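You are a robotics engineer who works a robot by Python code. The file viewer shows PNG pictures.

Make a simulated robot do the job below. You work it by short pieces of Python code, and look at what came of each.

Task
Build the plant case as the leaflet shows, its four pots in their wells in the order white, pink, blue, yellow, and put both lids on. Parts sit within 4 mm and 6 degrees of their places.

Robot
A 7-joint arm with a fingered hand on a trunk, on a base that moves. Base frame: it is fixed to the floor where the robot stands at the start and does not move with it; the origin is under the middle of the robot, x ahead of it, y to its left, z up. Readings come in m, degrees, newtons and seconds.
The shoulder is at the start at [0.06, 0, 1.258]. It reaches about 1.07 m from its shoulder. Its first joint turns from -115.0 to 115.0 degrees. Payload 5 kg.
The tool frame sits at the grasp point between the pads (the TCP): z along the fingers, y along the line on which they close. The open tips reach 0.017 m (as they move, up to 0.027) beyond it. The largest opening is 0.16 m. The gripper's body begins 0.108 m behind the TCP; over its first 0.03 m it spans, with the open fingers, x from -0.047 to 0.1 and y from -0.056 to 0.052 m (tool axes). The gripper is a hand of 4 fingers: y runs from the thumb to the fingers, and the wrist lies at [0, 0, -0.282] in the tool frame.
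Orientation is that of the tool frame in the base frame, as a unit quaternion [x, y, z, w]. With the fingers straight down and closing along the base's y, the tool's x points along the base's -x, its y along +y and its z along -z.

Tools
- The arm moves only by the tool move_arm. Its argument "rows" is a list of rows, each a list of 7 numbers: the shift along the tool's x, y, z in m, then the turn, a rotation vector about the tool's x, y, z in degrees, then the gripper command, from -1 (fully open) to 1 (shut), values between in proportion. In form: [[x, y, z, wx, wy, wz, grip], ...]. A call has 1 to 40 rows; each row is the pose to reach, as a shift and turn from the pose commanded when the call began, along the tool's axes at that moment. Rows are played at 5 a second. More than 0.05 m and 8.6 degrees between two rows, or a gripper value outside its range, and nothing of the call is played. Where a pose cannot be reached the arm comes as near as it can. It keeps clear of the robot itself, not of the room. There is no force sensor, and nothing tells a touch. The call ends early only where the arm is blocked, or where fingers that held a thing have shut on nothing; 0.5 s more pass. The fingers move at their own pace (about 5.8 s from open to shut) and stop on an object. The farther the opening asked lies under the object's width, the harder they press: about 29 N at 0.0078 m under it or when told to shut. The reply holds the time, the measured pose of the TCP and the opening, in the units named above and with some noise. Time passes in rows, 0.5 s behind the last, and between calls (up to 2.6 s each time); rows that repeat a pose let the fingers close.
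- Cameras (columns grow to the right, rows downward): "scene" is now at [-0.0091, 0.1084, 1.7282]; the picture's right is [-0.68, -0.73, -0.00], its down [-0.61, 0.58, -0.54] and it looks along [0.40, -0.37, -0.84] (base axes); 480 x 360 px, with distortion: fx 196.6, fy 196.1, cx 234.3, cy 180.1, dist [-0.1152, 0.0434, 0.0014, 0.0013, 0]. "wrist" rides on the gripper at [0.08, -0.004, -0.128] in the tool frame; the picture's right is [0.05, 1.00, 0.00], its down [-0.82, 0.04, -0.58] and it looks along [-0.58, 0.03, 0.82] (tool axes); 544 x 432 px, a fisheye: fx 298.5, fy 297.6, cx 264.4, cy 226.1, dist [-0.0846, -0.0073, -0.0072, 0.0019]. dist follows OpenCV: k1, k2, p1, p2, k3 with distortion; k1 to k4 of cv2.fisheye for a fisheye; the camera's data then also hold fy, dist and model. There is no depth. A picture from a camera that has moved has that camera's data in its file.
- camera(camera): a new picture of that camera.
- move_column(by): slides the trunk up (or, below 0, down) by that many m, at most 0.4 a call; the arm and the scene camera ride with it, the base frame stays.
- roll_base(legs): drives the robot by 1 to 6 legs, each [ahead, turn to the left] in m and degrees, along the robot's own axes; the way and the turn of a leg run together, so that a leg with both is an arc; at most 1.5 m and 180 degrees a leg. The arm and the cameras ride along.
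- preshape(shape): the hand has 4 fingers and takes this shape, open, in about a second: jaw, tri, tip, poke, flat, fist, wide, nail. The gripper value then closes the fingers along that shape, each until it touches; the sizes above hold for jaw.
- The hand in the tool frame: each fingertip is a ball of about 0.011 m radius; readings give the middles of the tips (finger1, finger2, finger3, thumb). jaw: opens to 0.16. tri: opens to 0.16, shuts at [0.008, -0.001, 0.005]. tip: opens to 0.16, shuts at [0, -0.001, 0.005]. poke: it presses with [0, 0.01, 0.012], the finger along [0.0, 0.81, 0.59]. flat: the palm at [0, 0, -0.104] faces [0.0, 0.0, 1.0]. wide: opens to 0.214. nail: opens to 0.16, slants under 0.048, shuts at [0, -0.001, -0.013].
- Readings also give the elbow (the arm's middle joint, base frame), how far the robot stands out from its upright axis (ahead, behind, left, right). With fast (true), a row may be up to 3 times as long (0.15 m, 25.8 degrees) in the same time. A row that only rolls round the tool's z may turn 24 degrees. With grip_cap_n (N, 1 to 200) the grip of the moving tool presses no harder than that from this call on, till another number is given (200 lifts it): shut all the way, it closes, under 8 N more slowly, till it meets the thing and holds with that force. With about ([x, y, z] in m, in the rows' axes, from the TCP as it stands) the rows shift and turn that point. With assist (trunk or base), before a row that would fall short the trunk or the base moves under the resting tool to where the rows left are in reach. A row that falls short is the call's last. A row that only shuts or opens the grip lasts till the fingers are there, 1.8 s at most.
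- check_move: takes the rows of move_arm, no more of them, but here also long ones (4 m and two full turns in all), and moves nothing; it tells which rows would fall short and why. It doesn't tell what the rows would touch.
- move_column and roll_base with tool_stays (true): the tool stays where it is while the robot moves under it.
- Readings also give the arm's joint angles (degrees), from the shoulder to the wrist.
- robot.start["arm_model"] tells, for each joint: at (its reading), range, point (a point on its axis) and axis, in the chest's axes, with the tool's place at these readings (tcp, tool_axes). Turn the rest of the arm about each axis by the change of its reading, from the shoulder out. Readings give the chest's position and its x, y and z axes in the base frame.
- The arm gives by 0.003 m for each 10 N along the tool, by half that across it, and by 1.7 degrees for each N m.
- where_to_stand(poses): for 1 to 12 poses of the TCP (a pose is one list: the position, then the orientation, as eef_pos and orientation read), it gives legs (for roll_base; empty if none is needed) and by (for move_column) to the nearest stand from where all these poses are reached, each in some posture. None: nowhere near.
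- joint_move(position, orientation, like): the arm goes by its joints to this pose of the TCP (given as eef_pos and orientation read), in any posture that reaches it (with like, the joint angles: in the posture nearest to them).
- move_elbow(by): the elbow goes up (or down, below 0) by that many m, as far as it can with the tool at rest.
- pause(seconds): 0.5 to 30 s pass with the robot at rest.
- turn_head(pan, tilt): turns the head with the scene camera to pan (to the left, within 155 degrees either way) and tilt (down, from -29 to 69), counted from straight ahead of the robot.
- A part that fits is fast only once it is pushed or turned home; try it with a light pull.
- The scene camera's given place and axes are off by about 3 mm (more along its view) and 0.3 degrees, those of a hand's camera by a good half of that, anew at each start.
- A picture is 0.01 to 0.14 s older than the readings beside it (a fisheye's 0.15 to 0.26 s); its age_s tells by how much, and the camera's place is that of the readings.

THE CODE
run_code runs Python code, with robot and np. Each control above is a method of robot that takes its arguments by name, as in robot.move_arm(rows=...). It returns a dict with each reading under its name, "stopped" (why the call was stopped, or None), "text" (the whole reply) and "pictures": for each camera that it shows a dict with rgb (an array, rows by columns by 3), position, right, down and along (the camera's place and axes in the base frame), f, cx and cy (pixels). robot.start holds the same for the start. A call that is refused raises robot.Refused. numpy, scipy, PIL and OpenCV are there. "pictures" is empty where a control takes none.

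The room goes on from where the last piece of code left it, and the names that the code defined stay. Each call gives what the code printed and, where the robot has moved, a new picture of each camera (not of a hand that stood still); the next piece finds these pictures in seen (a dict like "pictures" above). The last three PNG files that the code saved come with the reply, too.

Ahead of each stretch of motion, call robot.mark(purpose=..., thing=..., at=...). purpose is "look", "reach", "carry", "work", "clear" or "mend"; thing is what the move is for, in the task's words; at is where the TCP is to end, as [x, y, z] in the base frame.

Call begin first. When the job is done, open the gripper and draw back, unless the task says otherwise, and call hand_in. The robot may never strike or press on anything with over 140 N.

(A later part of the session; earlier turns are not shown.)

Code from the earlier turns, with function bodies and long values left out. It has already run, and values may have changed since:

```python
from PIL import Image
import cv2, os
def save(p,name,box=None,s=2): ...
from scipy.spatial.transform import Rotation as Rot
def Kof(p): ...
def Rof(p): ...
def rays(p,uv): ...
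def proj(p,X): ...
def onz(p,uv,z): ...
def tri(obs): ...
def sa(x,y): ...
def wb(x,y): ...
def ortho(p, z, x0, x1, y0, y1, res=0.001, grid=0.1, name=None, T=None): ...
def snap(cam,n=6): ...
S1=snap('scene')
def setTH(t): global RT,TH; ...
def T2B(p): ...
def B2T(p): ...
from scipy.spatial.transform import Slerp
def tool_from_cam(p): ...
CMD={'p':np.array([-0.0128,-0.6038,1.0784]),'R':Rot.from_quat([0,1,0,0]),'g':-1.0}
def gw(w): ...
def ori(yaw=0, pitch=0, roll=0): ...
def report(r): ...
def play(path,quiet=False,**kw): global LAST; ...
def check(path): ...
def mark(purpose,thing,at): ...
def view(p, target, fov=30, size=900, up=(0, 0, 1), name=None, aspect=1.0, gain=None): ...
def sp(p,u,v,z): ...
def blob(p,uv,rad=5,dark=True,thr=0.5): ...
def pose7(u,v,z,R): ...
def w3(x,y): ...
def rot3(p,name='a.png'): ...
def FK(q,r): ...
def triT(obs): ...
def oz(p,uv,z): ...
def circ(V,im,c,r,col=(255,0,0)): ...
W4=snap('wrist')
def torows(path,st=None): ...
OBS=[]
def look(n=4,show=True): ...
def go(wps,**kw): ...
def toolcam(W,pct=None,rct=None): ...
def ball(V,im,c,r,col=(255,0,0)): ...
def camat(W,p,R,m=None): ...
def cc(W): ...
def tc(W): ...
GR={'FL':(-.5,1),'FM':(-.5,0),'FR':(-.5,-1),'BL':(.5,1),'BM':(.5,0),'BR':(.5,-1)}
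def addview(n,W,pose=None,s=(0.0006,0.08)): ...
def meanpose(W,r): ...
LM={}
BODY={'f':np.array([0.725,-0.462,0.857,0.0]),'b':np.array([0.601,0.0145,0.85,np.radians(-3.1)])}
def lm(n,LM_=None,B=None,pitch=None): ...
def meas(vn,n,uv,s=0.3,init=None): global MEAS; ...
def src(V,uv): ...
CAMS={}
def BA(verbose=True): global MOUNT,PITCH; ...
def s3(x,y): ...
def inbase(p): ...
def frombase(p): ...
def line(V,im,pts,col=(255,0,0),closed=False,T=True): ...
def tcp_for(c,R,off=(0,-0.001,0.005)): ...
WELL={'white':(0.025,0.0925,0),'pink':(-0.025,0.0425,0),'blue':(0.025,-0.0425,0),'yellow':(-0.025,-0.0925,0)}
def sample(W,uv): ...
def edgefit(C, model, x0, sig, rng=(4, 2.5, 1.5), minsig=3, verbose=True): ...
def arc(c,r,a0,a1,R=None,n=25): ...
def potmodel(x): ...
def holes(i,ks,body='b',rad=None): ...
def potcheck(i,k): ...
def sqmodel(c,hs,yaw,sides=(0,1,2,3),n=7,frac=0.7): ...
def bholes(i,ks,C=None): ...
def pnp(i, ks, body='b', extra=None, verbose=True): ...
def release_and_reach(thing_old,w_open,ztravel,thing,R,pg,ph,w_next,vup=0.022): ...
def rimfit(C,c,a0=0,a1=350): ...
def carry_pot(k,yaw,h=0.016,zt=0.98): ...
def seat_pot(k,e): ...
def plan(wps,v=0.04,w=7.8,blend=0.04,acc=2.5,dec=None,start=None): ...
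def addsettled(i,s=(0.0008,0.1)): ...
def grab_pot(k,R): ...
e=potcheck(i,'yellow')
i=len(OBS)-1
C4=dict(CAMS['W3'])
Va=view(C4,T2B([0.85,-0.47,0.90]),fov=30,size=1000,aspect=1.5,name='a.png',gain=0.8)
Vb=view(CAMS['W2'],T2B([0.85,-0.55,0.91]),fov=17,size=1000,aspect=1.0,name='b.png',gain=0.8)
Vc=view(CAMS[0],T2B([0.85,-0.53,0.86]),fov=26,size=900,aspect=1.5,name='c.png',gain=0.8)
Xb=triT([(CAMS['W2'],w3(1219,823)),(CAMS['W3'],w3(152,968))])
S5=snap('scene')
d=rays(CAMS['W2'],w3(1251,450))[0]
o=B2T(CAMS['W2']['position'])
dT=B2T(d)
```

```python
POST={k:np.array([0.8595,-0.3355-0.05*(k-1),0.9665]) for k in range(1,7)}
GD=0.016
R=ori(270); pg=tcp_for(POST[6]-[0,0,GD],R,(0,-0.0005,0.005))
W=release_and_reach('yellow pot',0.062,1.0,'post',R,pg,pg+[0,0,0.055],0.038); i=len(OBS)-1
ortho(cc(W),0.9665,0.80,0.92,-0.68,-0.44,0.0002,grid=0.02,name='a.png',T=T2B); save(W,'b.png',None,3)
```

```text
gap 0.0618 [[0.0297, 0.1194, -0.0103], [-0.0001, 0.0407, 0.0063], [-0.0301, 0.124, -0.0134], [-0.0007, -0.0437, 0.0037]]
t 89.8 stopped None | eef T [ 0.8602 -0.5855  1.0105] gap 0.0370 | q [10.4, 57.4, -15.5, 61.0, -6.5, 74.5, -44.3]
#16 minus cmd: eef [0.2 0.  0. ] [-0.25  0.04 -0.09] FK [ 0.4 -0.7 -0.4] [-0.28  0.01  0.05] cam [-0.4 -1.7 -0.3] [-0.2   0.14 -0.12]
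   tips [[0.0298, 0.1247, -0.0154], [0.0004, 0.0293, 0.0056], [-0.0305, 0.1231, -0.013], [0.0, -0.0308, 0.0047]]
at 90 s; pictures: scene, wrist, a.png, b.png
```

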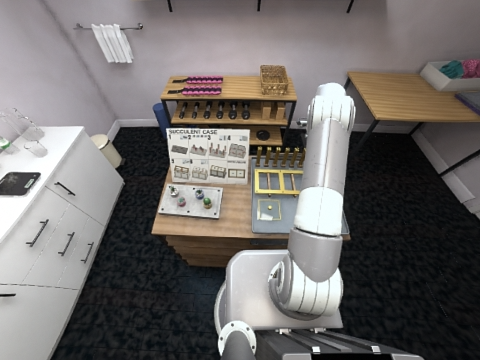

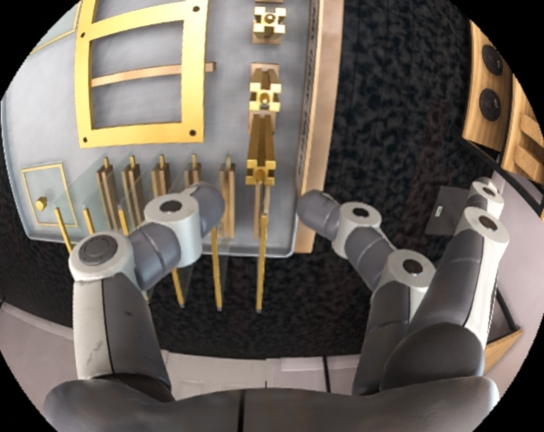

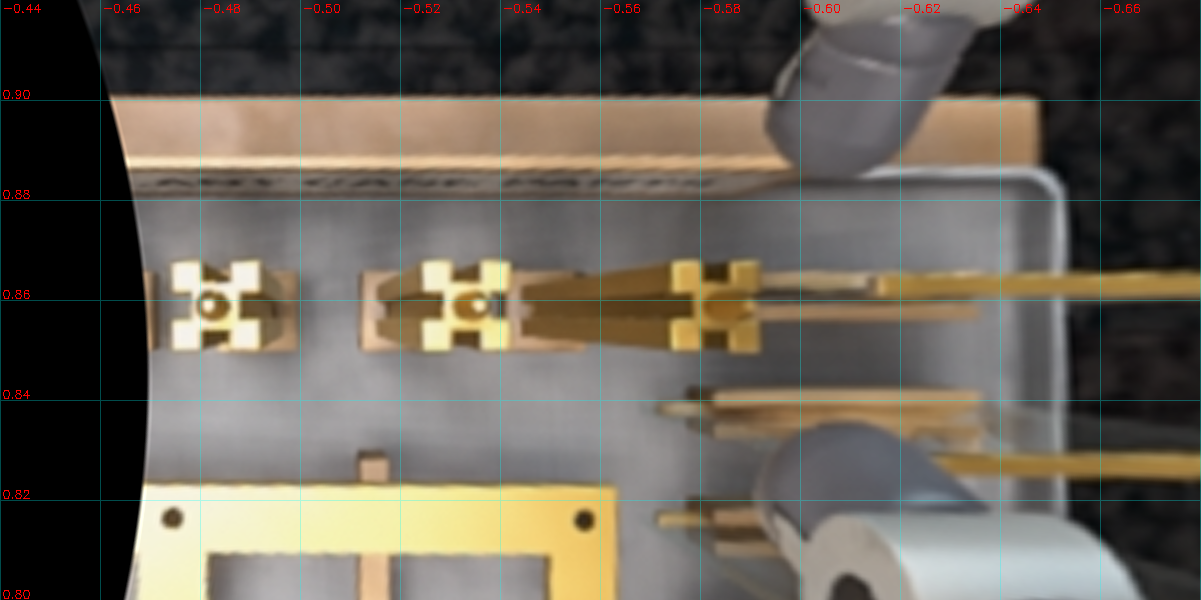

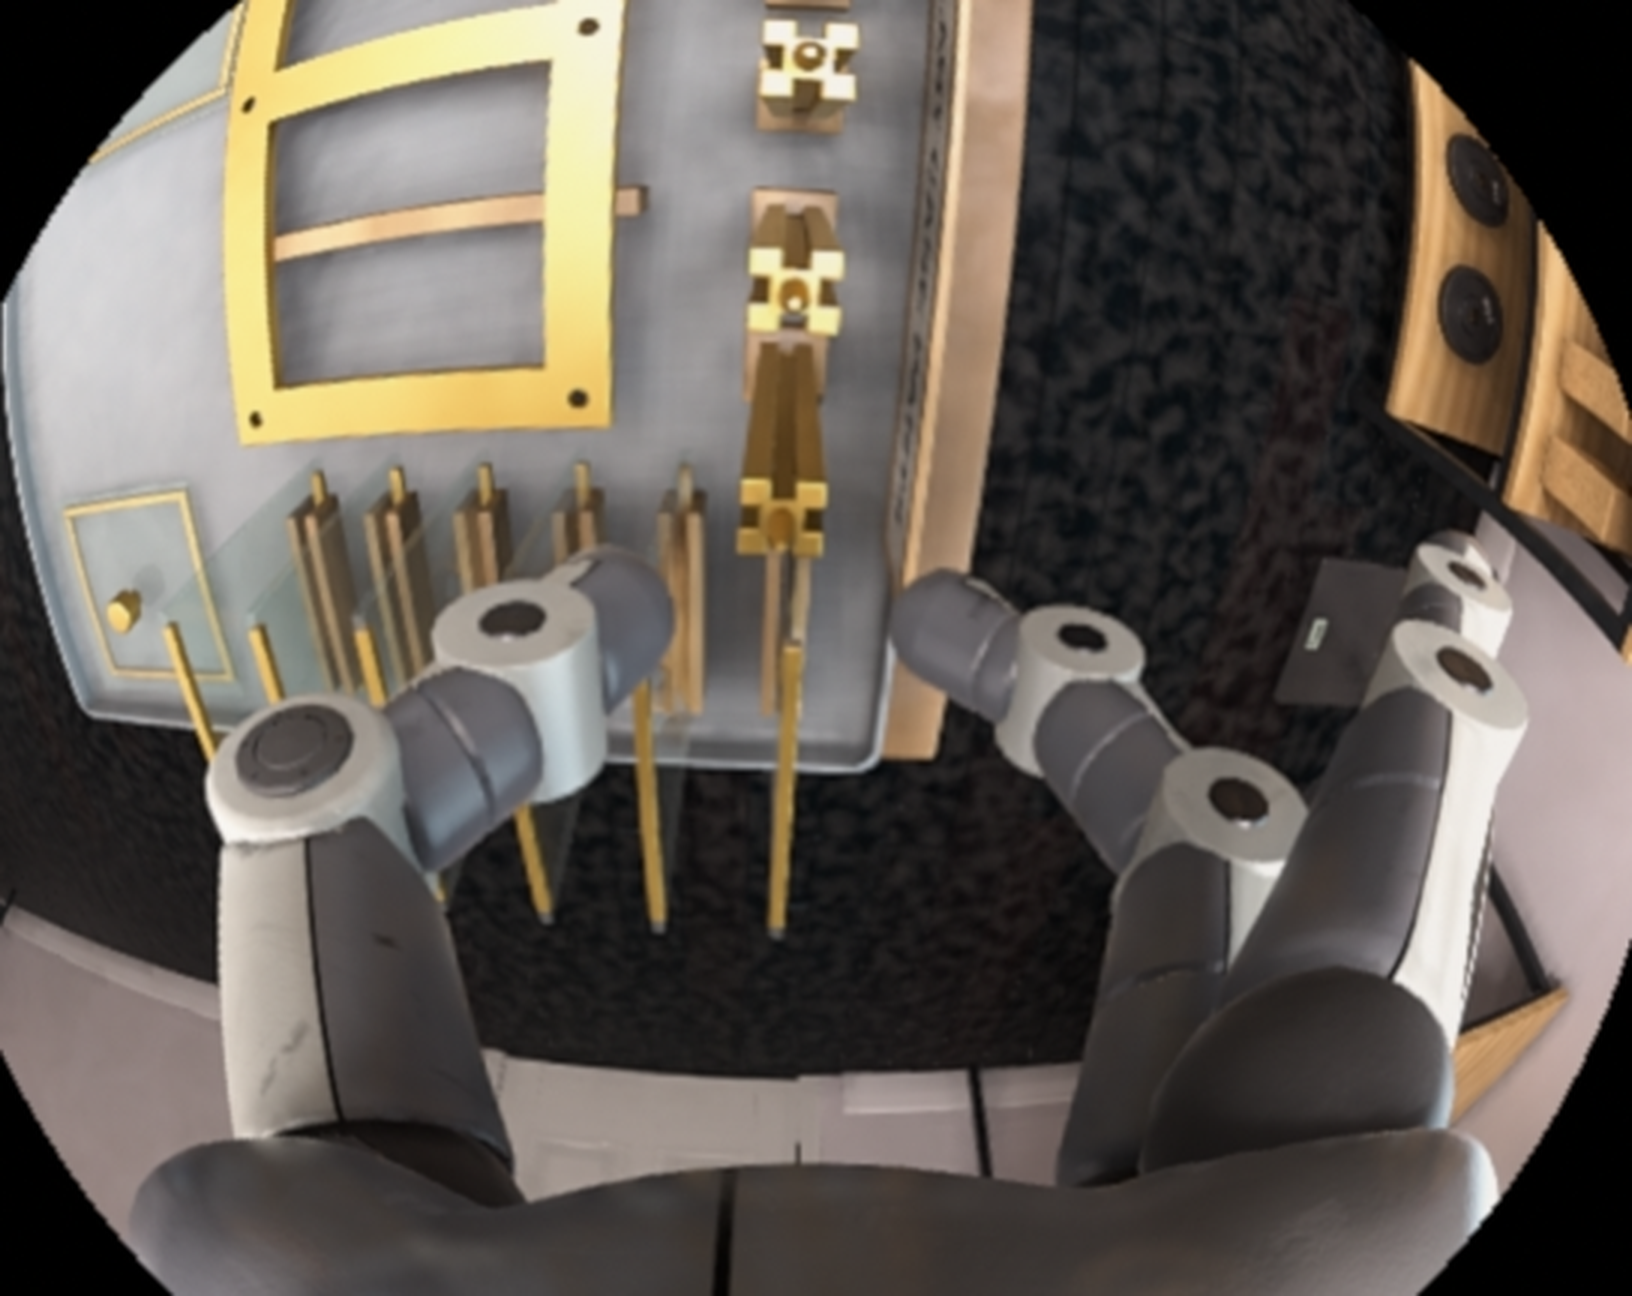

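```python
C=cc(W)
holes(16,['FM','FR','BM','BR'],'f'); addsettled(16)
meas(16,'post6',sp(C,0.8586,-0.5830,0.9665),0.4,POST[6]); meas(16,'post5',sp(C,0.8588,-0.5332,0.9665),0.4,POST[5])
meas('W3','post6',src(Va,(1283,310)),0.4); meas('W3','post5',src(Va,(1047,278)),0.4)
meas('W2','post6',src(Vb,(581,194)),0.4); meas('W2','post5',src(Vb,(414,244)),0.4)
meas(16,'p1TL',s3(170,625),0.6); meas(16,'p2TL',s3(258,627),0.6); meas(16,'p1BL',s3(317,474),0.6)
meas(16,'p6TL',s3(793,648),0.6,[0.864,-0.628,0.95]); meas('W3','p6TL',w3(720,536),0.6)
meas(16,'p6TR',s3(776,931),0.6,[0.864,-0.74,0.95]); meas('W3','p6TR',w3(940,512),0.6)
meas(16,'knobR',s3(118,615),0.6)
BA(False)
for k in LM: print(k,LM[k])
```

```text
hole FM [82.3 34.6] [-2.   2.3]
  hole FR [ 84.7 139.5] [-2.   2.4]
  hole BM [195.7   8.5] [-1.6  2.1]
  hole BR [192.2 132.5] [-1.8  2.4]
mount mm [ 1.1079  1.0319 -0.7391] +- [0.4938 0.4793 1.4402] deg [-0.0117  0.1027 -0.0461] pitch 0.1347+-0.0003
f [ 0.724  -0.4578  0.8582] yaw -0.23 +- [0.5421 0.4997 1.5599]
b [0.6002 0.017  0.8492] yaw -3.12 +- [0.5997 0.5979 1.5538]
 view 9 [-0.3 -0.1 -0. ] [0.   0.   0.05] 2 []
 view 16 [ 0.6 -0.5  0. ] [ 0.07 -0.05  0.04] 12 [('p1TL', 0.7), ('p2TL', 0.7), ('p6TR', 0.8), ('knobR', 0.6)]
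white [ 0.5799 -0.4971  0.867 ]
blue [ 0.592  -0.5649  0.8659]
pink [ 0.5182 -0.5696  0.8657]
yellow [ 0.4853 -0.4913  0.8654]
knobL [ 0.5682 -0.386   0.8534]
knobR [ 0.5271 -0.6864  0.8512]
p1TL [ 0.6646 -0.6294  0.9487]
p1TR [ 0.664  -0.7413  0.9505]
p1BL [ 0.6645 -0.6292  0.8288]
p2TL [ 0.7049 -0.6298  0.9483]
post6 [ 0.8593 -0.5848  0.9671]
post5 [ 0.8594 -0.5349  0.967 ]
p6TL [ 0.8643 -0.6297  0.9483]
p6TR [ 0.8645 -0.7423  0.9495]
at 90 s; pictures: none, as the robot has not moved
```

```python
def grab_post(c,R):
    pg=tcp_for(np.array(c)-[0,0,GD],R,(0,-0.0005,0.005))
    path=plan([(pg,R,None)],v=0.016); ch=check(path); assert ch.startswith('every'),ch
    path.append((pg,R,gw(0.008)))
    mark('reach','post',pg); play(path); return look()
W=grab_post([0.859,-0.5838,0.967],R); save(W,'a.png',(170,60,370,300),5)
```

```text
t 92.6 stopped None | eef T [ 0.8593 -0.5832  0.9545] gap 0.0158 | q [10.8, 61.3, -14.4, 62.0, -4.2, 68.3, -42.3]
#17 minus cmd: eef [-0.2  0.6 -1.5] [-0.32 -0.06 -0.09] FK [-0.9 -1.5 -1.6] [-0.32 -0.05 -0.01] cam [-2.8 -0.9 -1.3] [-0.19  0.03 -0.04]
   tips [[0.0298, 0.1068, -0.0005], [-0.0003, 0.0161, 0.0052], [-0.03, 0.1052, -0.0004], [0.0001, -0.0184, 0.0035]]
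at 93 s; pictures: scene, wrist, a.png
```

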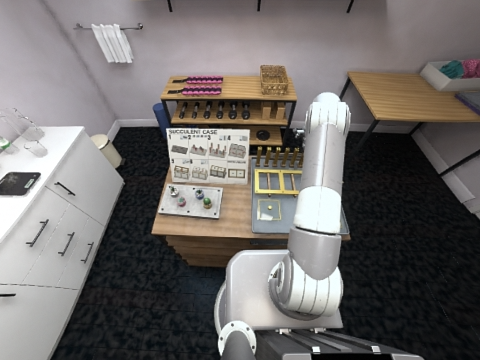

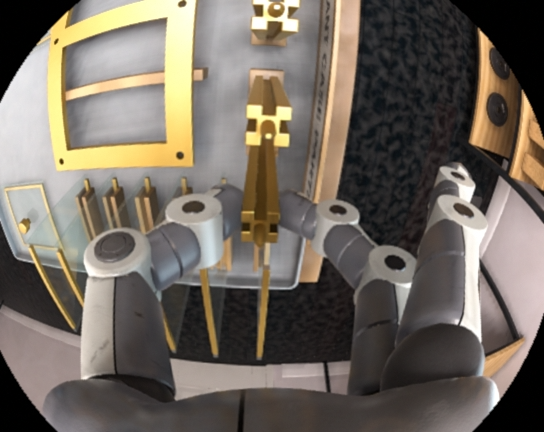

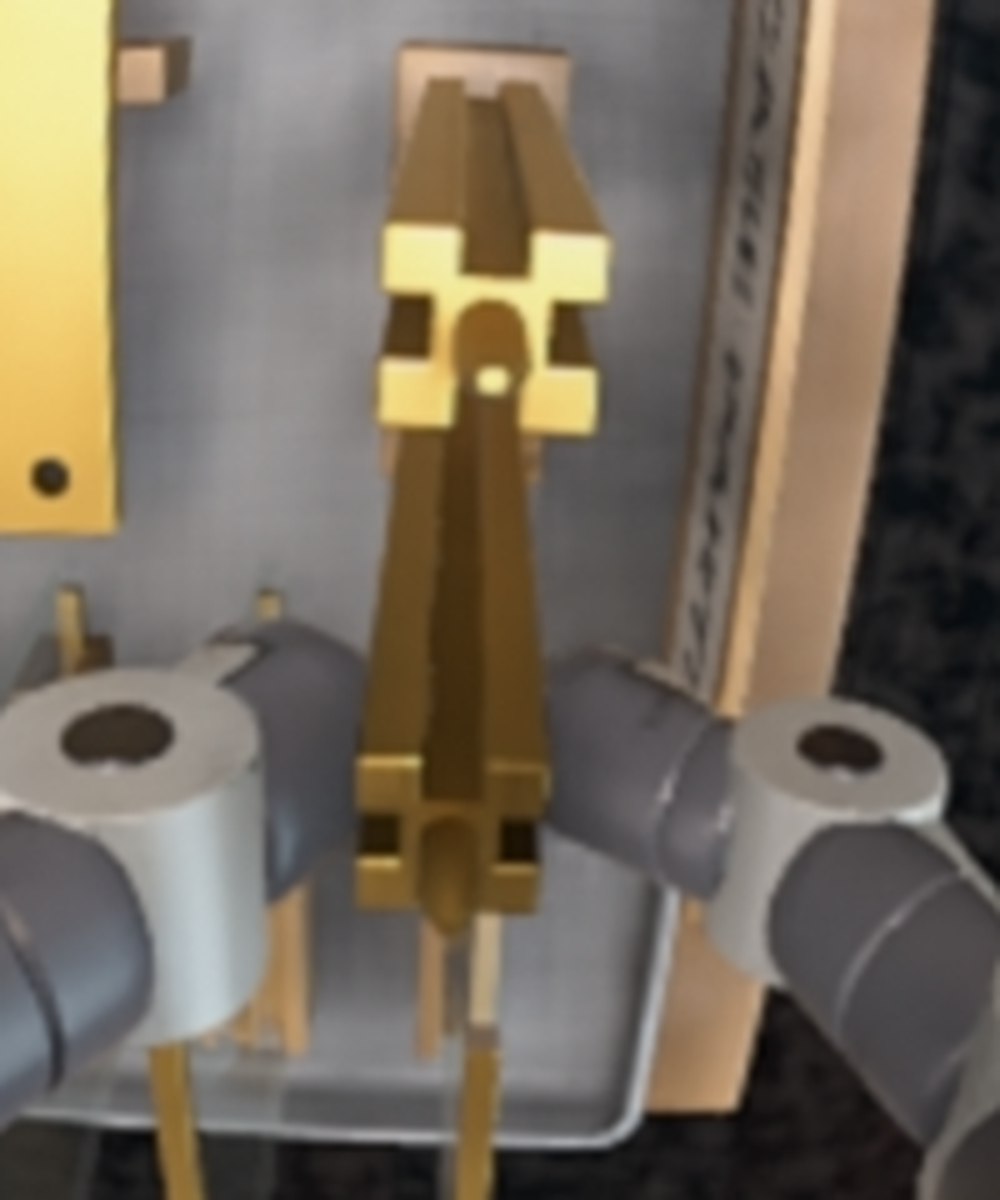

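```python
def byaw(): return np.degrees(BODY['b'][3])
def carry_post(k,h=0.009,off=(0,0,0.129),zt=1.08,via=(0.71,None)):
    R=ori(180+byaw()); c=lm('b:'+k); pe=tcp_for(c+[0,0,h],R,off); p0=CMD['p'].copy(); t0=B2T(p0); te=B2T(pe)
    mark('carry','post',pe-[0,0,h+0.012])
    sl=Slerp([0,1],Rot.concatenate([CMD['R'],R]))
    mid=np.array([via[0],t0[1]+0.05 if via[1] is None else via[1],zt])
    go([(p0+[0,0,0.018],None,None,0.008),(p0+[0,0,0.075],None,None,0.025),(T2B(mid),sl(0.1),None,0.036),(np.r_[pe[:2],zt],R,None,0.04),(pe,R,None,0.016)],blend=[0,0.03,0.06,0.025])
    return look()
W=carry_post('BL'); i=len(OBS)-1
save(W,'a.png',(200,70,330,270),6)
print({k:proj(cc(W),T2B(lm('b:'+k)))[0].round() for k in GR})
```

```text
t 100.2 stopped None | eef T [0.6756 0.1469 0.9854] gap 0.0159 | q [-58.5, 65.0, -30.5, 54.7, 7.7, 79.1, 104.6]
#18 minus cmd: eef [ 0.8 -1.  -1.8] [ 0.1   0.13 -0.14] FK [-0.4 -0.6 -2. ] [ 0.02  0.13 -0.23] cam [-0.7 -1.6 -1.3] [ 0.01  0.04 -0.33]
   tips [[0.0303, 0.0964, 0.0038], [-0.0003, 0.0161, 0.0052], [-0.0305, 0.1078, -0.0008], [0.0001, -0.0184, 0.0035]]
{'FL': array([257., 246.]), 'FM': array([367., 250.]), 'FR': array([447., 251.]), 'BL': array([262., 133.]), 'BM': array([395., 147.]), 'BR': array([479., 166.])}
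at 100 s; pictures: scene, wrist, a.png
```

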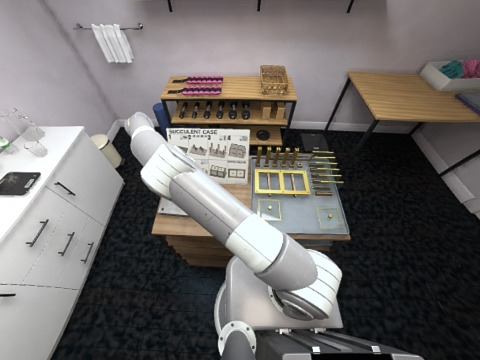

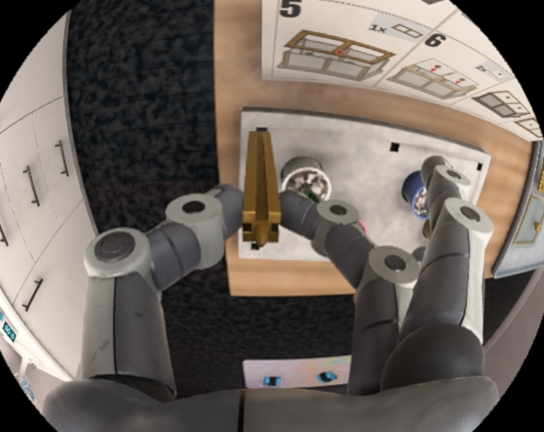

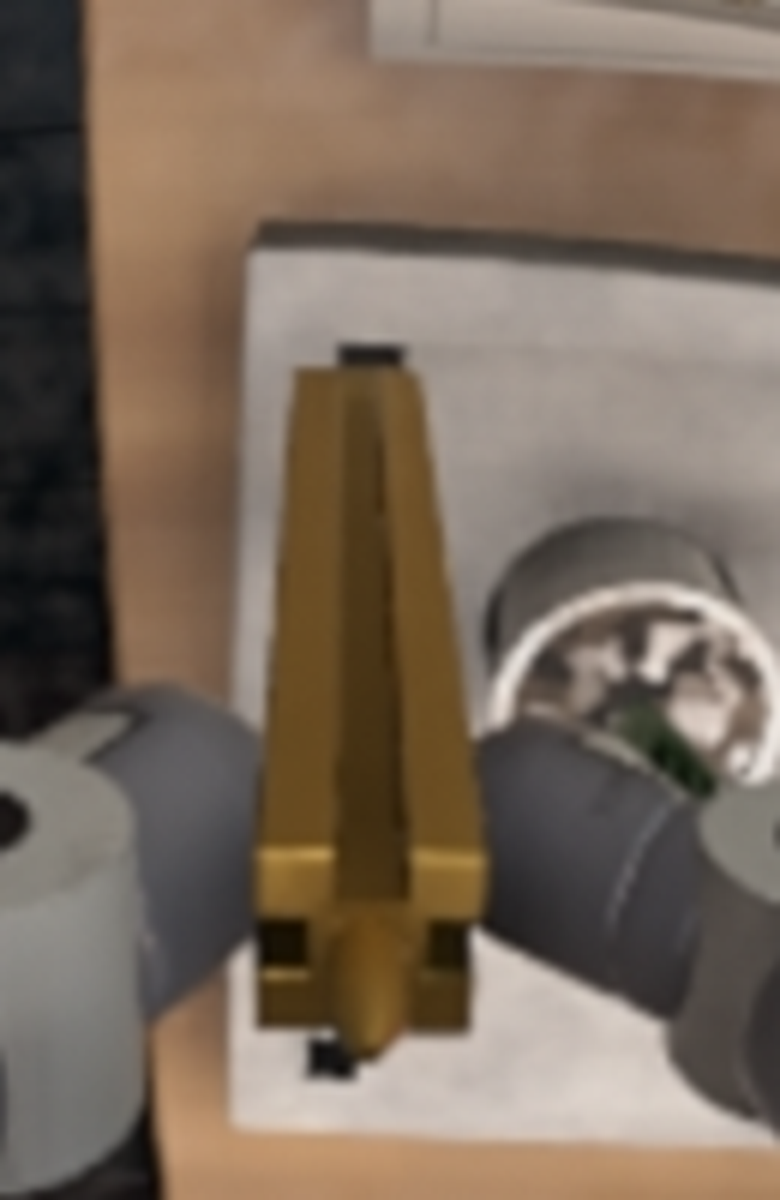

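```python
def seg(a,b,n=10): return np.linspace(np.array(a,float),np.array(b,float),n)
for j,mk in ((10,lambda x:[T2B(frombase(seg([x[0],-.14,0],[x[0],.14,0],30))),T2B(frombase(seg([-.03,-x[1],0],[.08,-x[1],0],15))),T2B(frombase(seg([.04,x[2],0],[.08,x[2],0],10)))]),
             (2,lambda x:[T2B(frombase(seg([x[0],-.0,0],[x[0],.14,0],30))),T2B(frombase(seg([.0,x[2],0],[.08,x[2],0],10))),T2B(frombase(seg([-x[1],.0,0],[-x[1],.14,0],15)))])):
    print(edgefit(CAMS[j],mk,[.0875,.155 if j==10 else .0875,.155],[.002]*3,rng=(2,1.5,1)))
PW=0.009; PL=0.127
def postmodel(x):
    R=Rot.from_rotvec(x[3:6]); h=x[6]; f=lambda a,b,n: x[:3]+R.apply(seg(a,b,n))
    return [f([h,h,0.035],[h,h,PL-0.003],16),f([h,-h,0.045],[h,-h,PL-0.003],16),f([h,-h*.8,PL],[h,h*.8,PL],10),
            f([h,-h*.85,0],[h,-h*.45,0],4),f([h,h*.85,0],[h,h*.45,0],4),f([-h,-h*.85,0],[-h,-h*.5,0],4),f([-h,h*.85,0],[-h,h*.5,0],4),
            f([-h*.9,h,0],[-h*.4,h,0],4),f([-h*.9,-h,0],[-h*.4,-h,0],4),f([h*.9,h,0],[h*.4,h,0],3),f([h*.9,-h,0],[h*.4,-h,0],3)]
def postfit(i,x0=None):
    Ct=tc(OBS[i])
    x=edgefit(Ct,postmodel,x0 if x0 is not None else [0,-0.0005,-0.012,0.015,0,0,0.009],[.002,.002,.001,.03,.03,.03,.0003],rng=(4,3,2,1.2))
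    print('post top',np.round(x[:3]*1000,2),'rot',np.round(np.degrees(x[3:6]),2),'half',round(x[6]*1000,2)); return x
x=postfit(i)
V=view(tc(W),[0,0,0.03],fov=28,size=1100,aspect=0.5,up=(0,0,-1),gain=0.8); im=V['rgb'].copy()
for m in postmodel(x): line(V,im,m,T=False)
Image.fromarray(im).save('a.png')
```

```text
edgefit n 54 / 55 med px 0.10
[0.0873 0.1537 0.1538]
edgefit n 55 / 55 med px 0.10
[0.0873 0.0862 0.154 ]
edgefit n 72 / 72 med px 0.20
post top [ -0.77  -0.1  -12.35] rot [1.51 0.3  0.09] half 8.88
at 100 s; pictures: a.png
```

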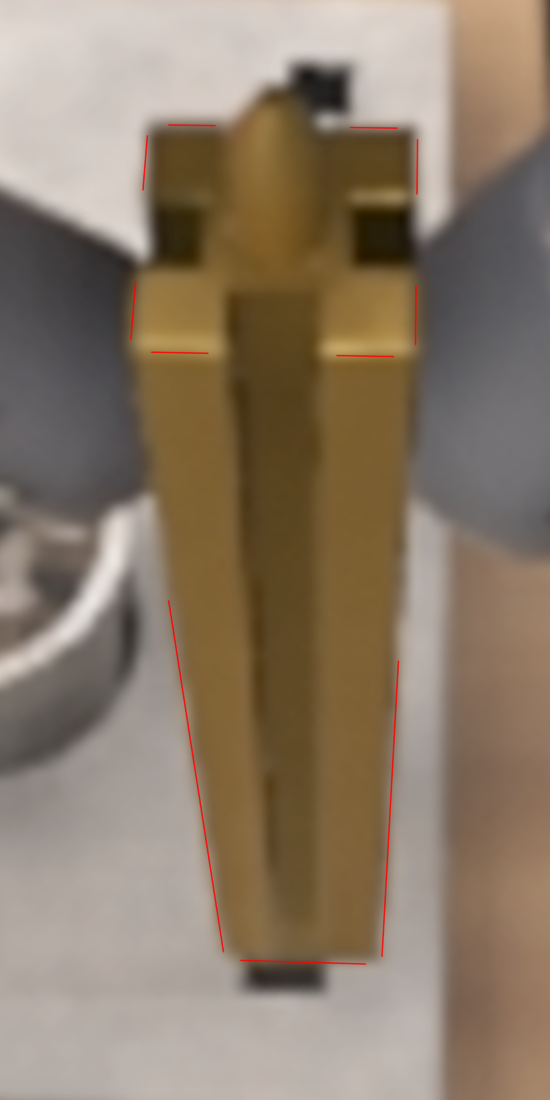

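```python
def polymask(polys,grow=3):
    m=np.zeros((432,544),np.uint8)
    for p in polys: cv2.fillPoly(m,[np.array(p,np.int32)],1)
    yy,xx=np.mgrid[:432,:544]; m[np.hypot(xx-264.4,yy-226.1)>287]=1; m[:2]=1; m[:,:2]=1; m[:,-2:]=1; m[-2:]=1
    return cv2.dilate(m,np.ones((2*grow+1,2*grow+1),np.uint8))
MASK_POST=polymask([[(40,432),(45,385),(85,375),(82,250),(100,232),(135,230),(165,220),(168,200),(222,183),(243,195),(243,232),(222,262),(165,295),(178,385),(352,390),(365,300),(345,262),(318,250),(282,230),(280,195),(300,189),(322,200),(350,198),(362,225),(385,244),(410,236),(422,236),(428,200),(418,170),(430,152),(470,158),(480,190),(498,205),(490,300),(470,375),(500,395),(500,432)],
                    [(248,130),(271,130),(282,212),(279,243),(262,248),(242,243),(242,212)]])
def baseedges(holes_=tuple(GR),plate=True):
    out=[]
    for k in holes_: out+=sqmodel(lm('b:'+k),0.005,BODY['b'][3],n=6)
    if plate:
        a,b=0.0868,0.1538
        for p,q,n in (([a,-b+.005,0],[a,b-.005,0],50),([-a,-b+.005,0],[-a,b-.005,0],50),([-a+.005,b,0],[a-.005,b,0],30),([-a+.005,-b,0],[a-.005,-b,0],30)): out.append(T2B(frombase(seg(p,q,n))))
    return out
def visible(C,lines,mask):
    out=[]
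    for L in lines:
        uv=proj(C,L).round().astype(int); ok=(uv[:,0]>=0)&(uv[:,0]<544)&(uv[:,1]>=0)&(uv[:,1]<432)
        ok[ok]=mask[uv[ok,1],uv[ok,0]]==0
        if ok.sum()>=2: out.append(L[ok])
    return out
PLACED=[]
def worldmask(C,mask):
    m=mask.copy()
    def hull(pts):
        uv=proj(C,T2B(pts)); uv=uv[uv[:,0]>-900]
        if len(uv)>2:
            h=cv2.convexHull(uv.astype(np.int32)); cv2.fillPoly(m,[h],1); cv2.polylines(m,[h],True,1,5)
    for k in WELL:
        c=frombase(WELL[k]); hull(np.r_[arc(c,0.021,0,360),arc(c+[0,0,.028],0.023,0,360),arc(c+[0,0,.065],0.015,0,360)])
    for k in PLACED:
        c=lm('b:'+k)
        for z in np.arange(0,0.13,0.02): hull(np.r_[arc(c+[0,0,z],0.0127,42,312,n=4),arc(c+[0,0,z+0.02],0.0127,42,312,n=4)])
    return m
def posefit(i,lines,mask,rng=(4,3,2,1.2),sig=(.003,0.15),draw='b.png'):
    W=OBS[i]; p,R=meanpose(W,W['r']); Ct=tc(W); C0=camat(W,p,R)
    L=visible(C0,lines,mask)
    pose=lambda d:(p+T2B(d[:3]),Rot.from_rotvec(T2B(d[3:]))*R)
    def model(d):
        pp,RR=pose(d); Ri=RR.inv(); return [Ri.apply(l-pp) for l in L]
    d=edgefit(Ct,model,np.zeros(6),[sig[0]]*3+[np.radians(sig[1])]*3,rng=rng)
    W['true']=pose(d); CAMS[i]=camat(W,*W['true'])
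    print('true minus readings',np.round(d[:3]*1000,1),np.round(np.degrees(d[3:]),2),'| true minus cmd',np.round(B2T(W['true'][0]-W['cmd'][0])*1000,1),np.round(B2T((W['true'][1]*W['cmd'][1].inv()).as_rotvec(degrees=True)),2))
    if draw:
        im=cv2.resize(W['rgb'],None,fx=3,fy=3,interpolation=cv2.INTER_CUBIC)
        for l in L:
            for u in proj(CAMS[i],l): cv2.circle(im,tuple(int(a) for a in ((u+.5)*3-.5).round()),1,(255,0,0),-1)
        Image.fromarray(im[:950]).save(draw)
    return W['true']
def postreport(i,x,k):
    p,R=OBS[i]['true']; Rp=R*Rot.from_rotvec(x[3:6]); top=p+R.apply(x[:3]); c=lm('b:'+k)
    sh=B2T(top+Rp.apply([0,0,PL]))-c; tip=B2T(top+Rp.apply([0,0,PL+0.012]))-c
    print('shoulder-hole',np.round(sh*1000,1),'peg tip',np.round(tip*1000,1),'top',np.round((B2T(top)-c)*1000,1),'post rot err',np.round(B2T((Rp*ori(180+byaw()).inv()).as_rotvec(degrees=True)),2))
    return sh
posefit(i,baseedges(),worldmask(cc(W),MASK_POST)); postreport(i,x,'BL')
V=view(CAMS[i],T2B(lm('b:BL')),fov=8,size=700,up=tuple(T2B([1,0,0])),gain=0.8); im=V['rgb'].copy()
for m in sqmodel(lm('b:BL'),0.005,BODY['b'][3],frac=1): line(V,im,m,T=False)
Image.fromarray(im).save('a.png')
```

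```text
edgefit n 139 / 139 med px 0.11
true minus readings [-1.5 -0.2 -0.2] [-0.05  0.04  0.59] | true minus cmd [-1.6 -1.3 -1.9] [-0.01  0.14  0.35]
shoulder-hole [-1.8  2.2 21.5] peg tip [-1.7  2.5  9.5] top [ -2.3  -1.1 148.4] post rot err [ 1.49 -0.24  0.26]
at 100 s; pictures: b.png, a.png
```

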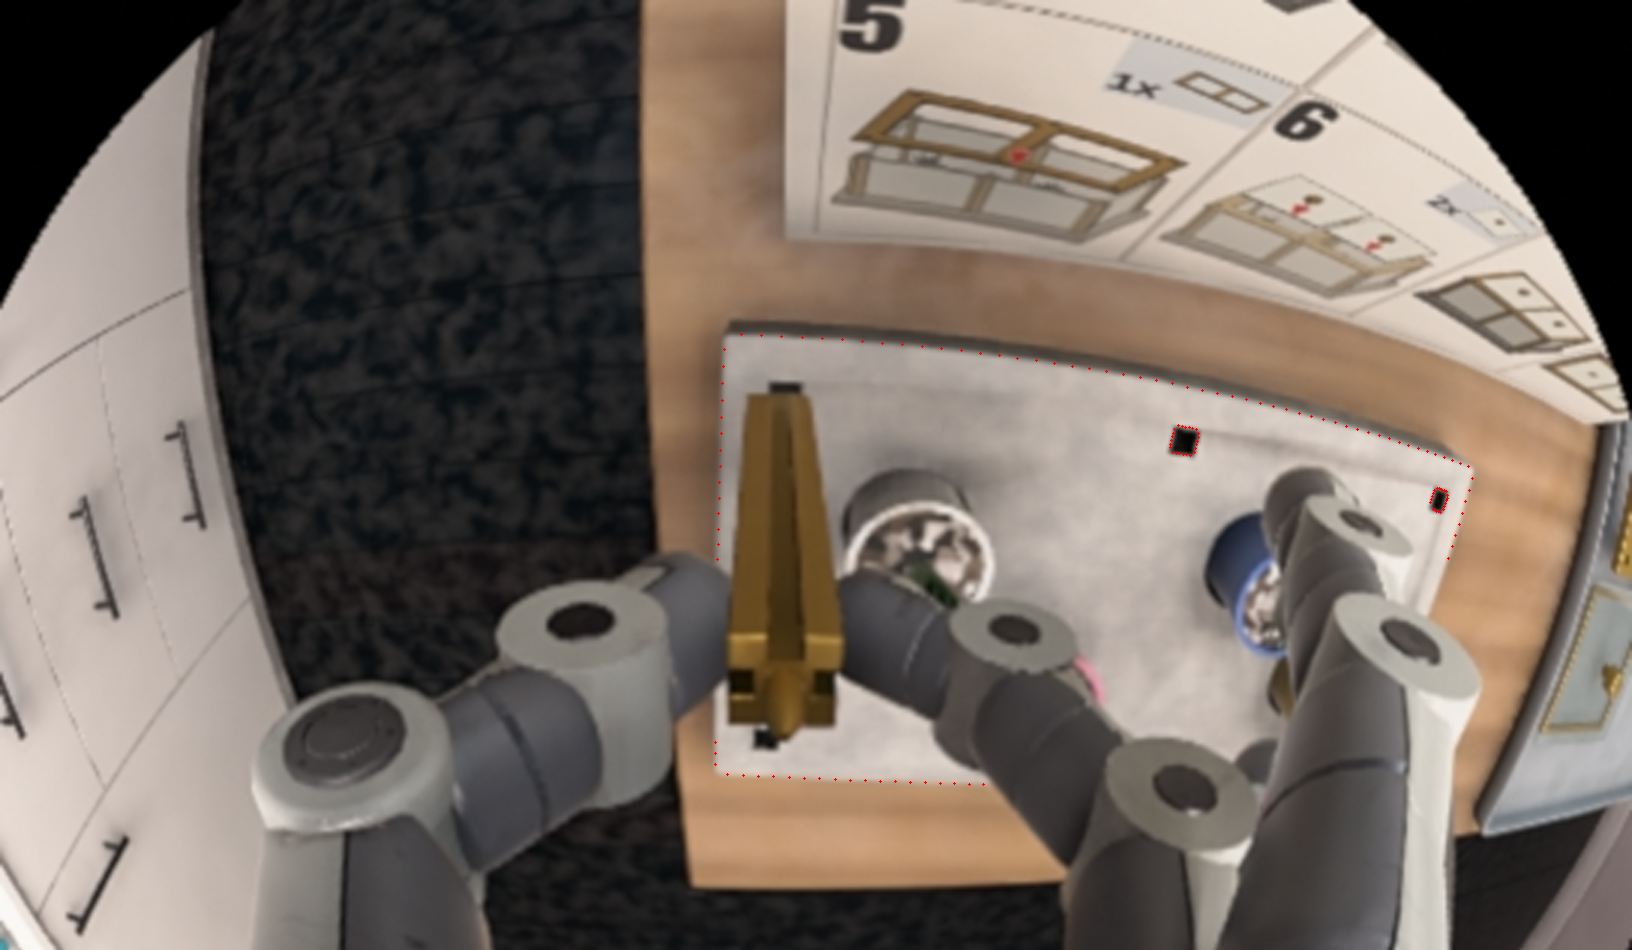

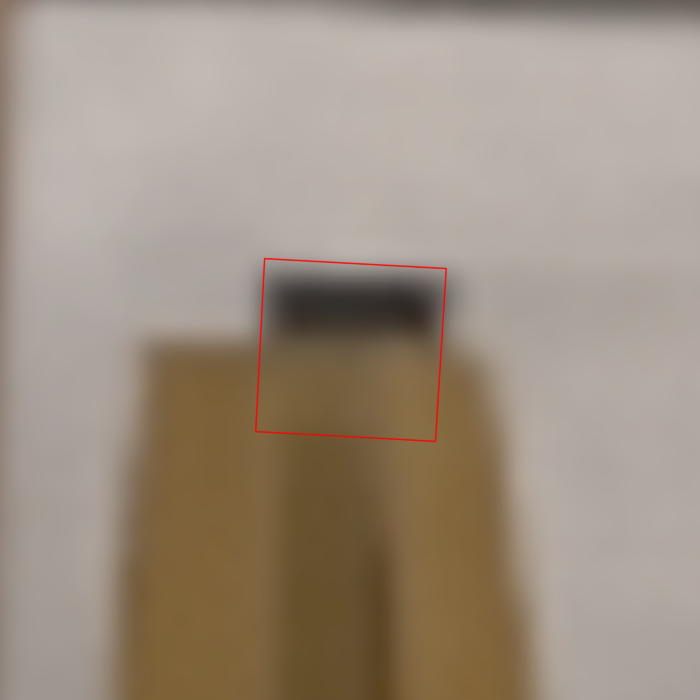

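```python
def post_cmd(i,x,k,hs,adj=(0,0),keep=0.5):
    # command that puts the post upright with its shoulder hs over the hole
    W=OBS[i]; pt,Rt=W['true']; pc,Rc=W['cmd']; pr,Rr=meanpose(W,W['r'])
    Rtool=ori(180+byaw())*Rot.from_rotvec(x[3:6]).inv()
    shl=x[:3]+Rot.from_rotvec(x[3:6]).apply([0,0,PL])
    ptool=T2B(lm('b:'+k)+[adj[0],adj[1],hs])-Rtool.apply(shl)
    d=pt-pc; d[2]-=(1-keep)*(pr-pc)[2]
    return ptool-d,(Rt*Rc.inv()).inv()*Rtool
p1,R1=post_cmd(i,x,'BL',0.016,adj=(-0.0003,0)); p2,_=post_cmd(i,x,'BL',0.008,adj=(-0.0003,0))
mark('carry','post',p2-[0,0,0.008])
go([(p1,R1,None,0.003),(p2,R1,None,0.002)],blend=0,dec=[0.6,0.2])
W=look(); i=len(OBS)-1; x=postfit(i,x); posefit(i,baseedges(),worldmask(cc(W),MASK_POST),draw=None); postreport(i,x,'BL'); save(W,'a.png',(200,70,330,270),5)
```

```text
t 102.6 stopped None | eef T [0.6763 0.1485 0.97  ] gap 0.0159 | q [-58.2, 67.8, -30.7, 51.6, 6.8, 80.5, 105.2]
#19 minus cmd: eef [-0.4 -0.2 -2.9] [ 0.07 -0.11  0.01] FK [-0.8 -0.1 -4.2] [ 0.06 -0.05  0.14] cam [-1.7  0.  -3.2] [ 0.02 -0.1  -0.03]
   tips [[0.0303, 0.0964, 0.0038], [-0.0003, 0.0161, 0.0052], [-0.0305, 0.1078, -0.0008], [0.0001, -0.0184, 0.0035]]
edgefit n 70 / 72 med px 0.19
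post top [ -0.54  -0.26 -12.48] rot [ 0.98 -0.71 -0.23] half 8.91
edgefit n 165 / 165 med px 0.20
true minus readings [-0.3  0.1 -0.5] [-0.    0.04  0.04] | true minus cmd [-1.2  0.  -4. ] [ 0.05 -0.05  0.08]
shoulder-hole [-1.6  0.5  5.2] peg tip [-1.8  0.4 -6.8] top [  0.2   1.4 132.2] post rot err [-0.41  0.85  0.04]
at 103 s; pictures: scene, wrist, a.png
```

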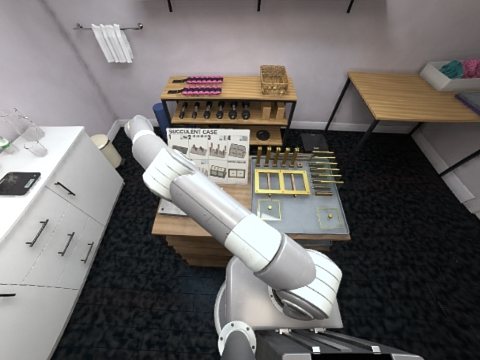

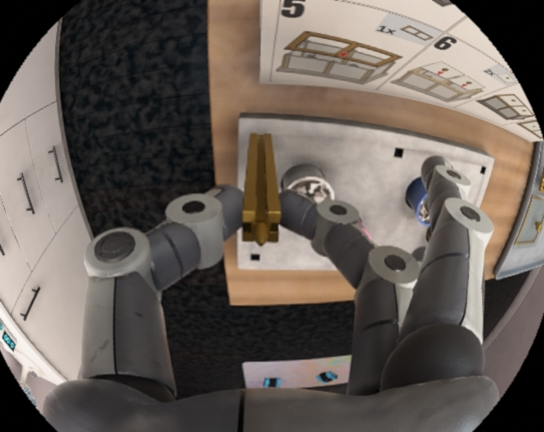

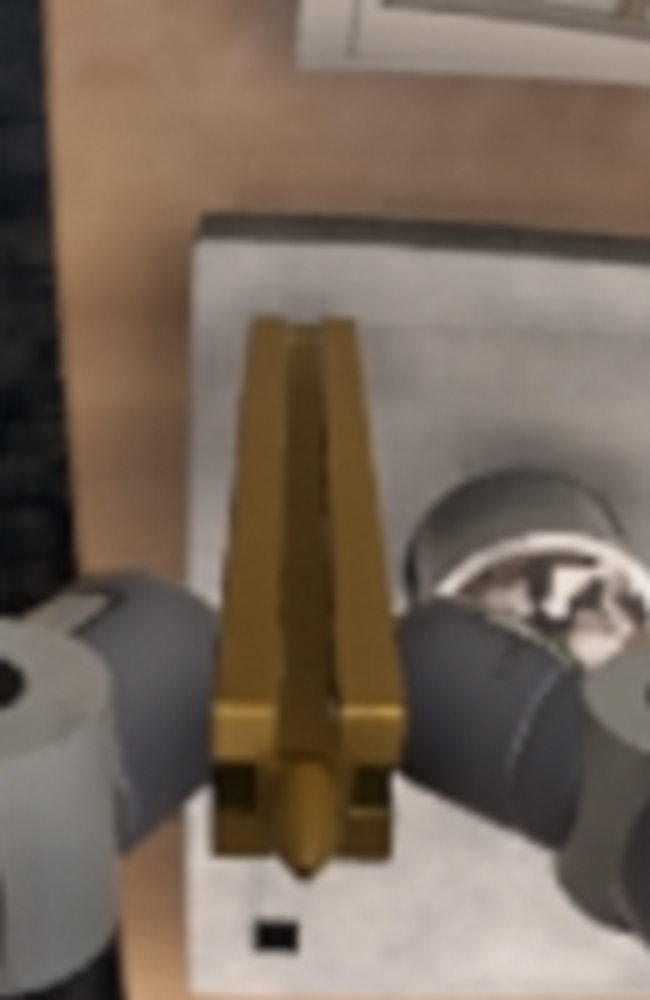

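```python
def crop(W,box,s=16,mode=Image.BICUBIC,g=0.7):
    im=Image.fromarray((255*(np.asarray(W['rgb'])/255.)**g).astype(np.uint8)).crop(box); return np.asarray(im.resize((im.width*s,im.height*s),mode))
Wn=snap('wrist',8)
Image.fromarray(np.hstack([crop(OBS[18],(244,118,278,158)),crop(OBS[19],(244,118,278,158)),crop(Wn,(244,118,278,158))])).save('a.png')
Image.fromarray(np.hstack([crop(OBS[j],(232,195,292,255),9) for j in (17,18,19)])).save('b.png')
print(Wn['position'],W['position'],Wn['age_s'])
for j in (16,17):
    C=CAMS[16] if j==16 else camat(OBS[17],*meanpose(OBS[17],OBS[17]['r']))
    print(j,B2T(C['position']))
# post 6 foot edge in view 16, and post 5 in view 17
def zat_v(C,uv,v):
    o=B2T(C['position']); d=B2T(rays(C,uv)[0]); return o+d*(v-o[1])/d[1]
print(zat_v(CAMS[16],s3(770,343),LM['post6'][1]+0.009))
```

```text
[ 0.7627 -0.1125  1.0975] [ 0.7627 -0.1125  1.0975] 0.201
16 [ 0.8578 -0.5048  1.1388]
17 [ 0.8553 -0.5022  1.0829]
[ 0.8537 -0.5758  0.8437]
at 103 s; pictures: a.png, b.png
```

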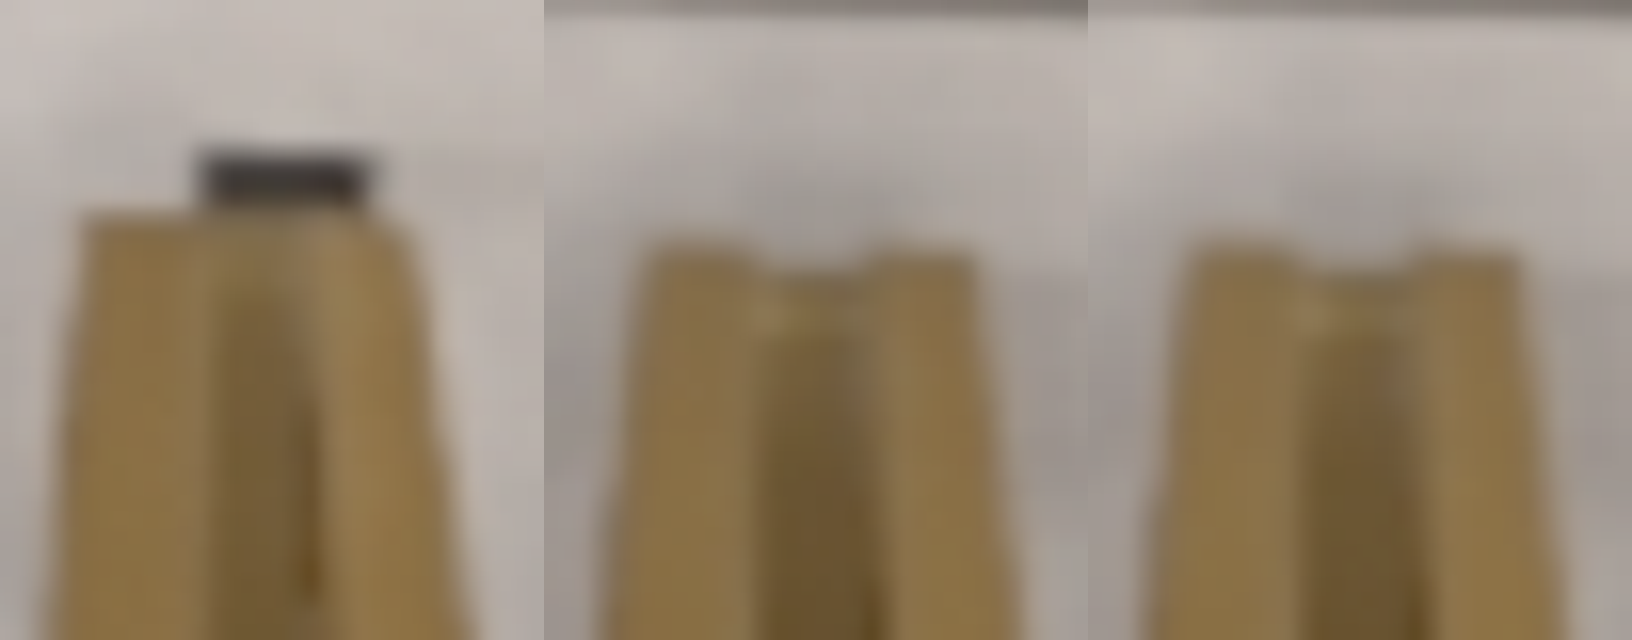

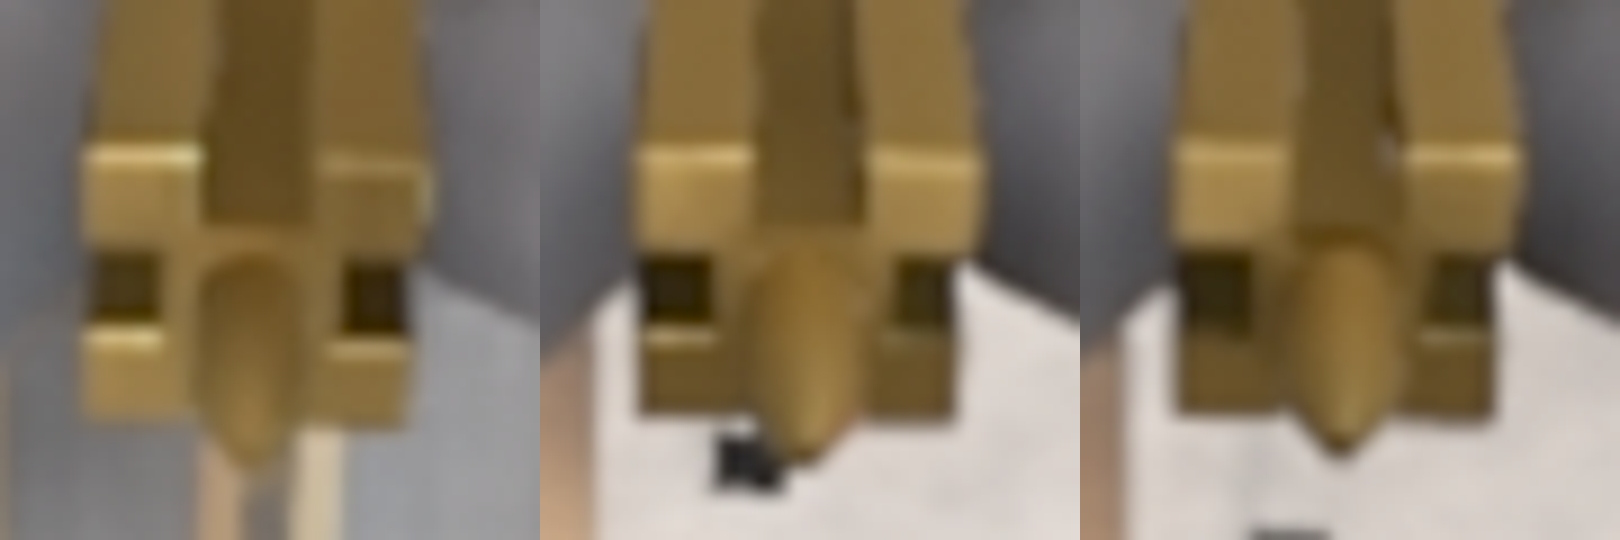

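```python
PL=0.123
def postmodel(x):
    R=Rot.from_rotvec(x[3:6]); h=x[6]; f=lambda a,b,n: x[:3]+R.apply(seg(a,b,n))
    return [f([h,h,0.035],[h,h,PL-0.003],16),f([h,-h,0.045],[h,-h,PL-0.003],16),f([h,-h*.85,PL],[h,-h*.45,PL],6),f([h,h*.85,PL],[h,h*.45,PL],6),
            f([h,-h*.85,0],[h,-h*.45,0],4),f([h,h*.85,0],[h,h*.45,0],4),f([-h,-h*.85,0],[-h,-h*.5,0],4),f([-h,h*.85,0],[-h,h*.5,0],4),
            f([-h*.9,h,0],[-h*.4,h,0],4),f([-h*.9,-h,0],[-h*.4,-h,0],4),f([h*.9,h,0],[h*.4,h,0],3),f([h*.9,-h,0],[h*.4,-h,0],3)]
x=postfit(i,x); sh=postreport(i,x,'BL')
pe=CMD['p']+T2B([-0.0002,-0.0012,0]); pe[2]=0.9535
mark('work','post',pe)
go([(np.r_[pe[:2],0.967],None,None,0.003),(pe,None,None,0.003)],blend=0,dec=[0.6,0.2])
def postlook(k,x0=None,pic=True):
    W=look(); i=len(OBS)-1; x=postfit(i,x0); posefit(i,baseedges(),worldmask(cc(W),MASK_POST),draw=None); sh=postreport(i,x,k)
    if pic: save(W,'a.png',(200,90,330,270),5)
    return i,x,sh
i,x,sh=postlook('BL',x)
```

```text
edgefit n 74 / 74 med px 0.11
post top [ -0.19  -0.27 -13.02] rot [ 1.02 -0.17 -0.16] half 8.84
shoulder-hole [-0.1  0.5  9.8] peg tip [-0.1  0.5 -2.2] top [  0.6   1.4 132.8] post rot err [-0.41  0.31 -0.03]
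t 104.6 stopped None | eef T [0.6773 0.1483 0.9598] gap 0.0161 | q [-58.0, 68.7, -30.5, 51.4, 7.3, 79.4, 105.6]
#20 minus cmd: eef [0.8 0.8 6.3] [ 0.2  -0.2   0.13] FK [0.4 0.  7.6] [ 0.14 -0.28  0.08] cam [1.3 0.2 6.3] [ 0.27 -0.3  -0.08]
   tips [[0.0303, 0.0964, 0.0038], [-0.0003, 0.0161, 0.0052], [-0.0305, 0.1078, -0.0008], [0.0003, -0.0183, 0.0017]]
edgefit n 74 / 74 med px 0.19
post top [ -0.23   0.25 -13.97] rot [ 1.34 -0.51  0.08] half 8.86
edgefit n 164 / 164 med px 0.20
true minus readings [-2.  -0.1 -0.7] [-0.03  0.02  0.03] | true minus cmd [-1.1  0.3  6. ] [ 0.17 -0.24  0.07]
shoulder-hole [-0.6  0.1  1.3] peg tip [ -0.7   0.1 -10.7] top [  0.4  -0.1 124.3] post rot err [ 0.05  0.44 -0.28]
at 105 s; pictures: scene, wrist, a.png
```

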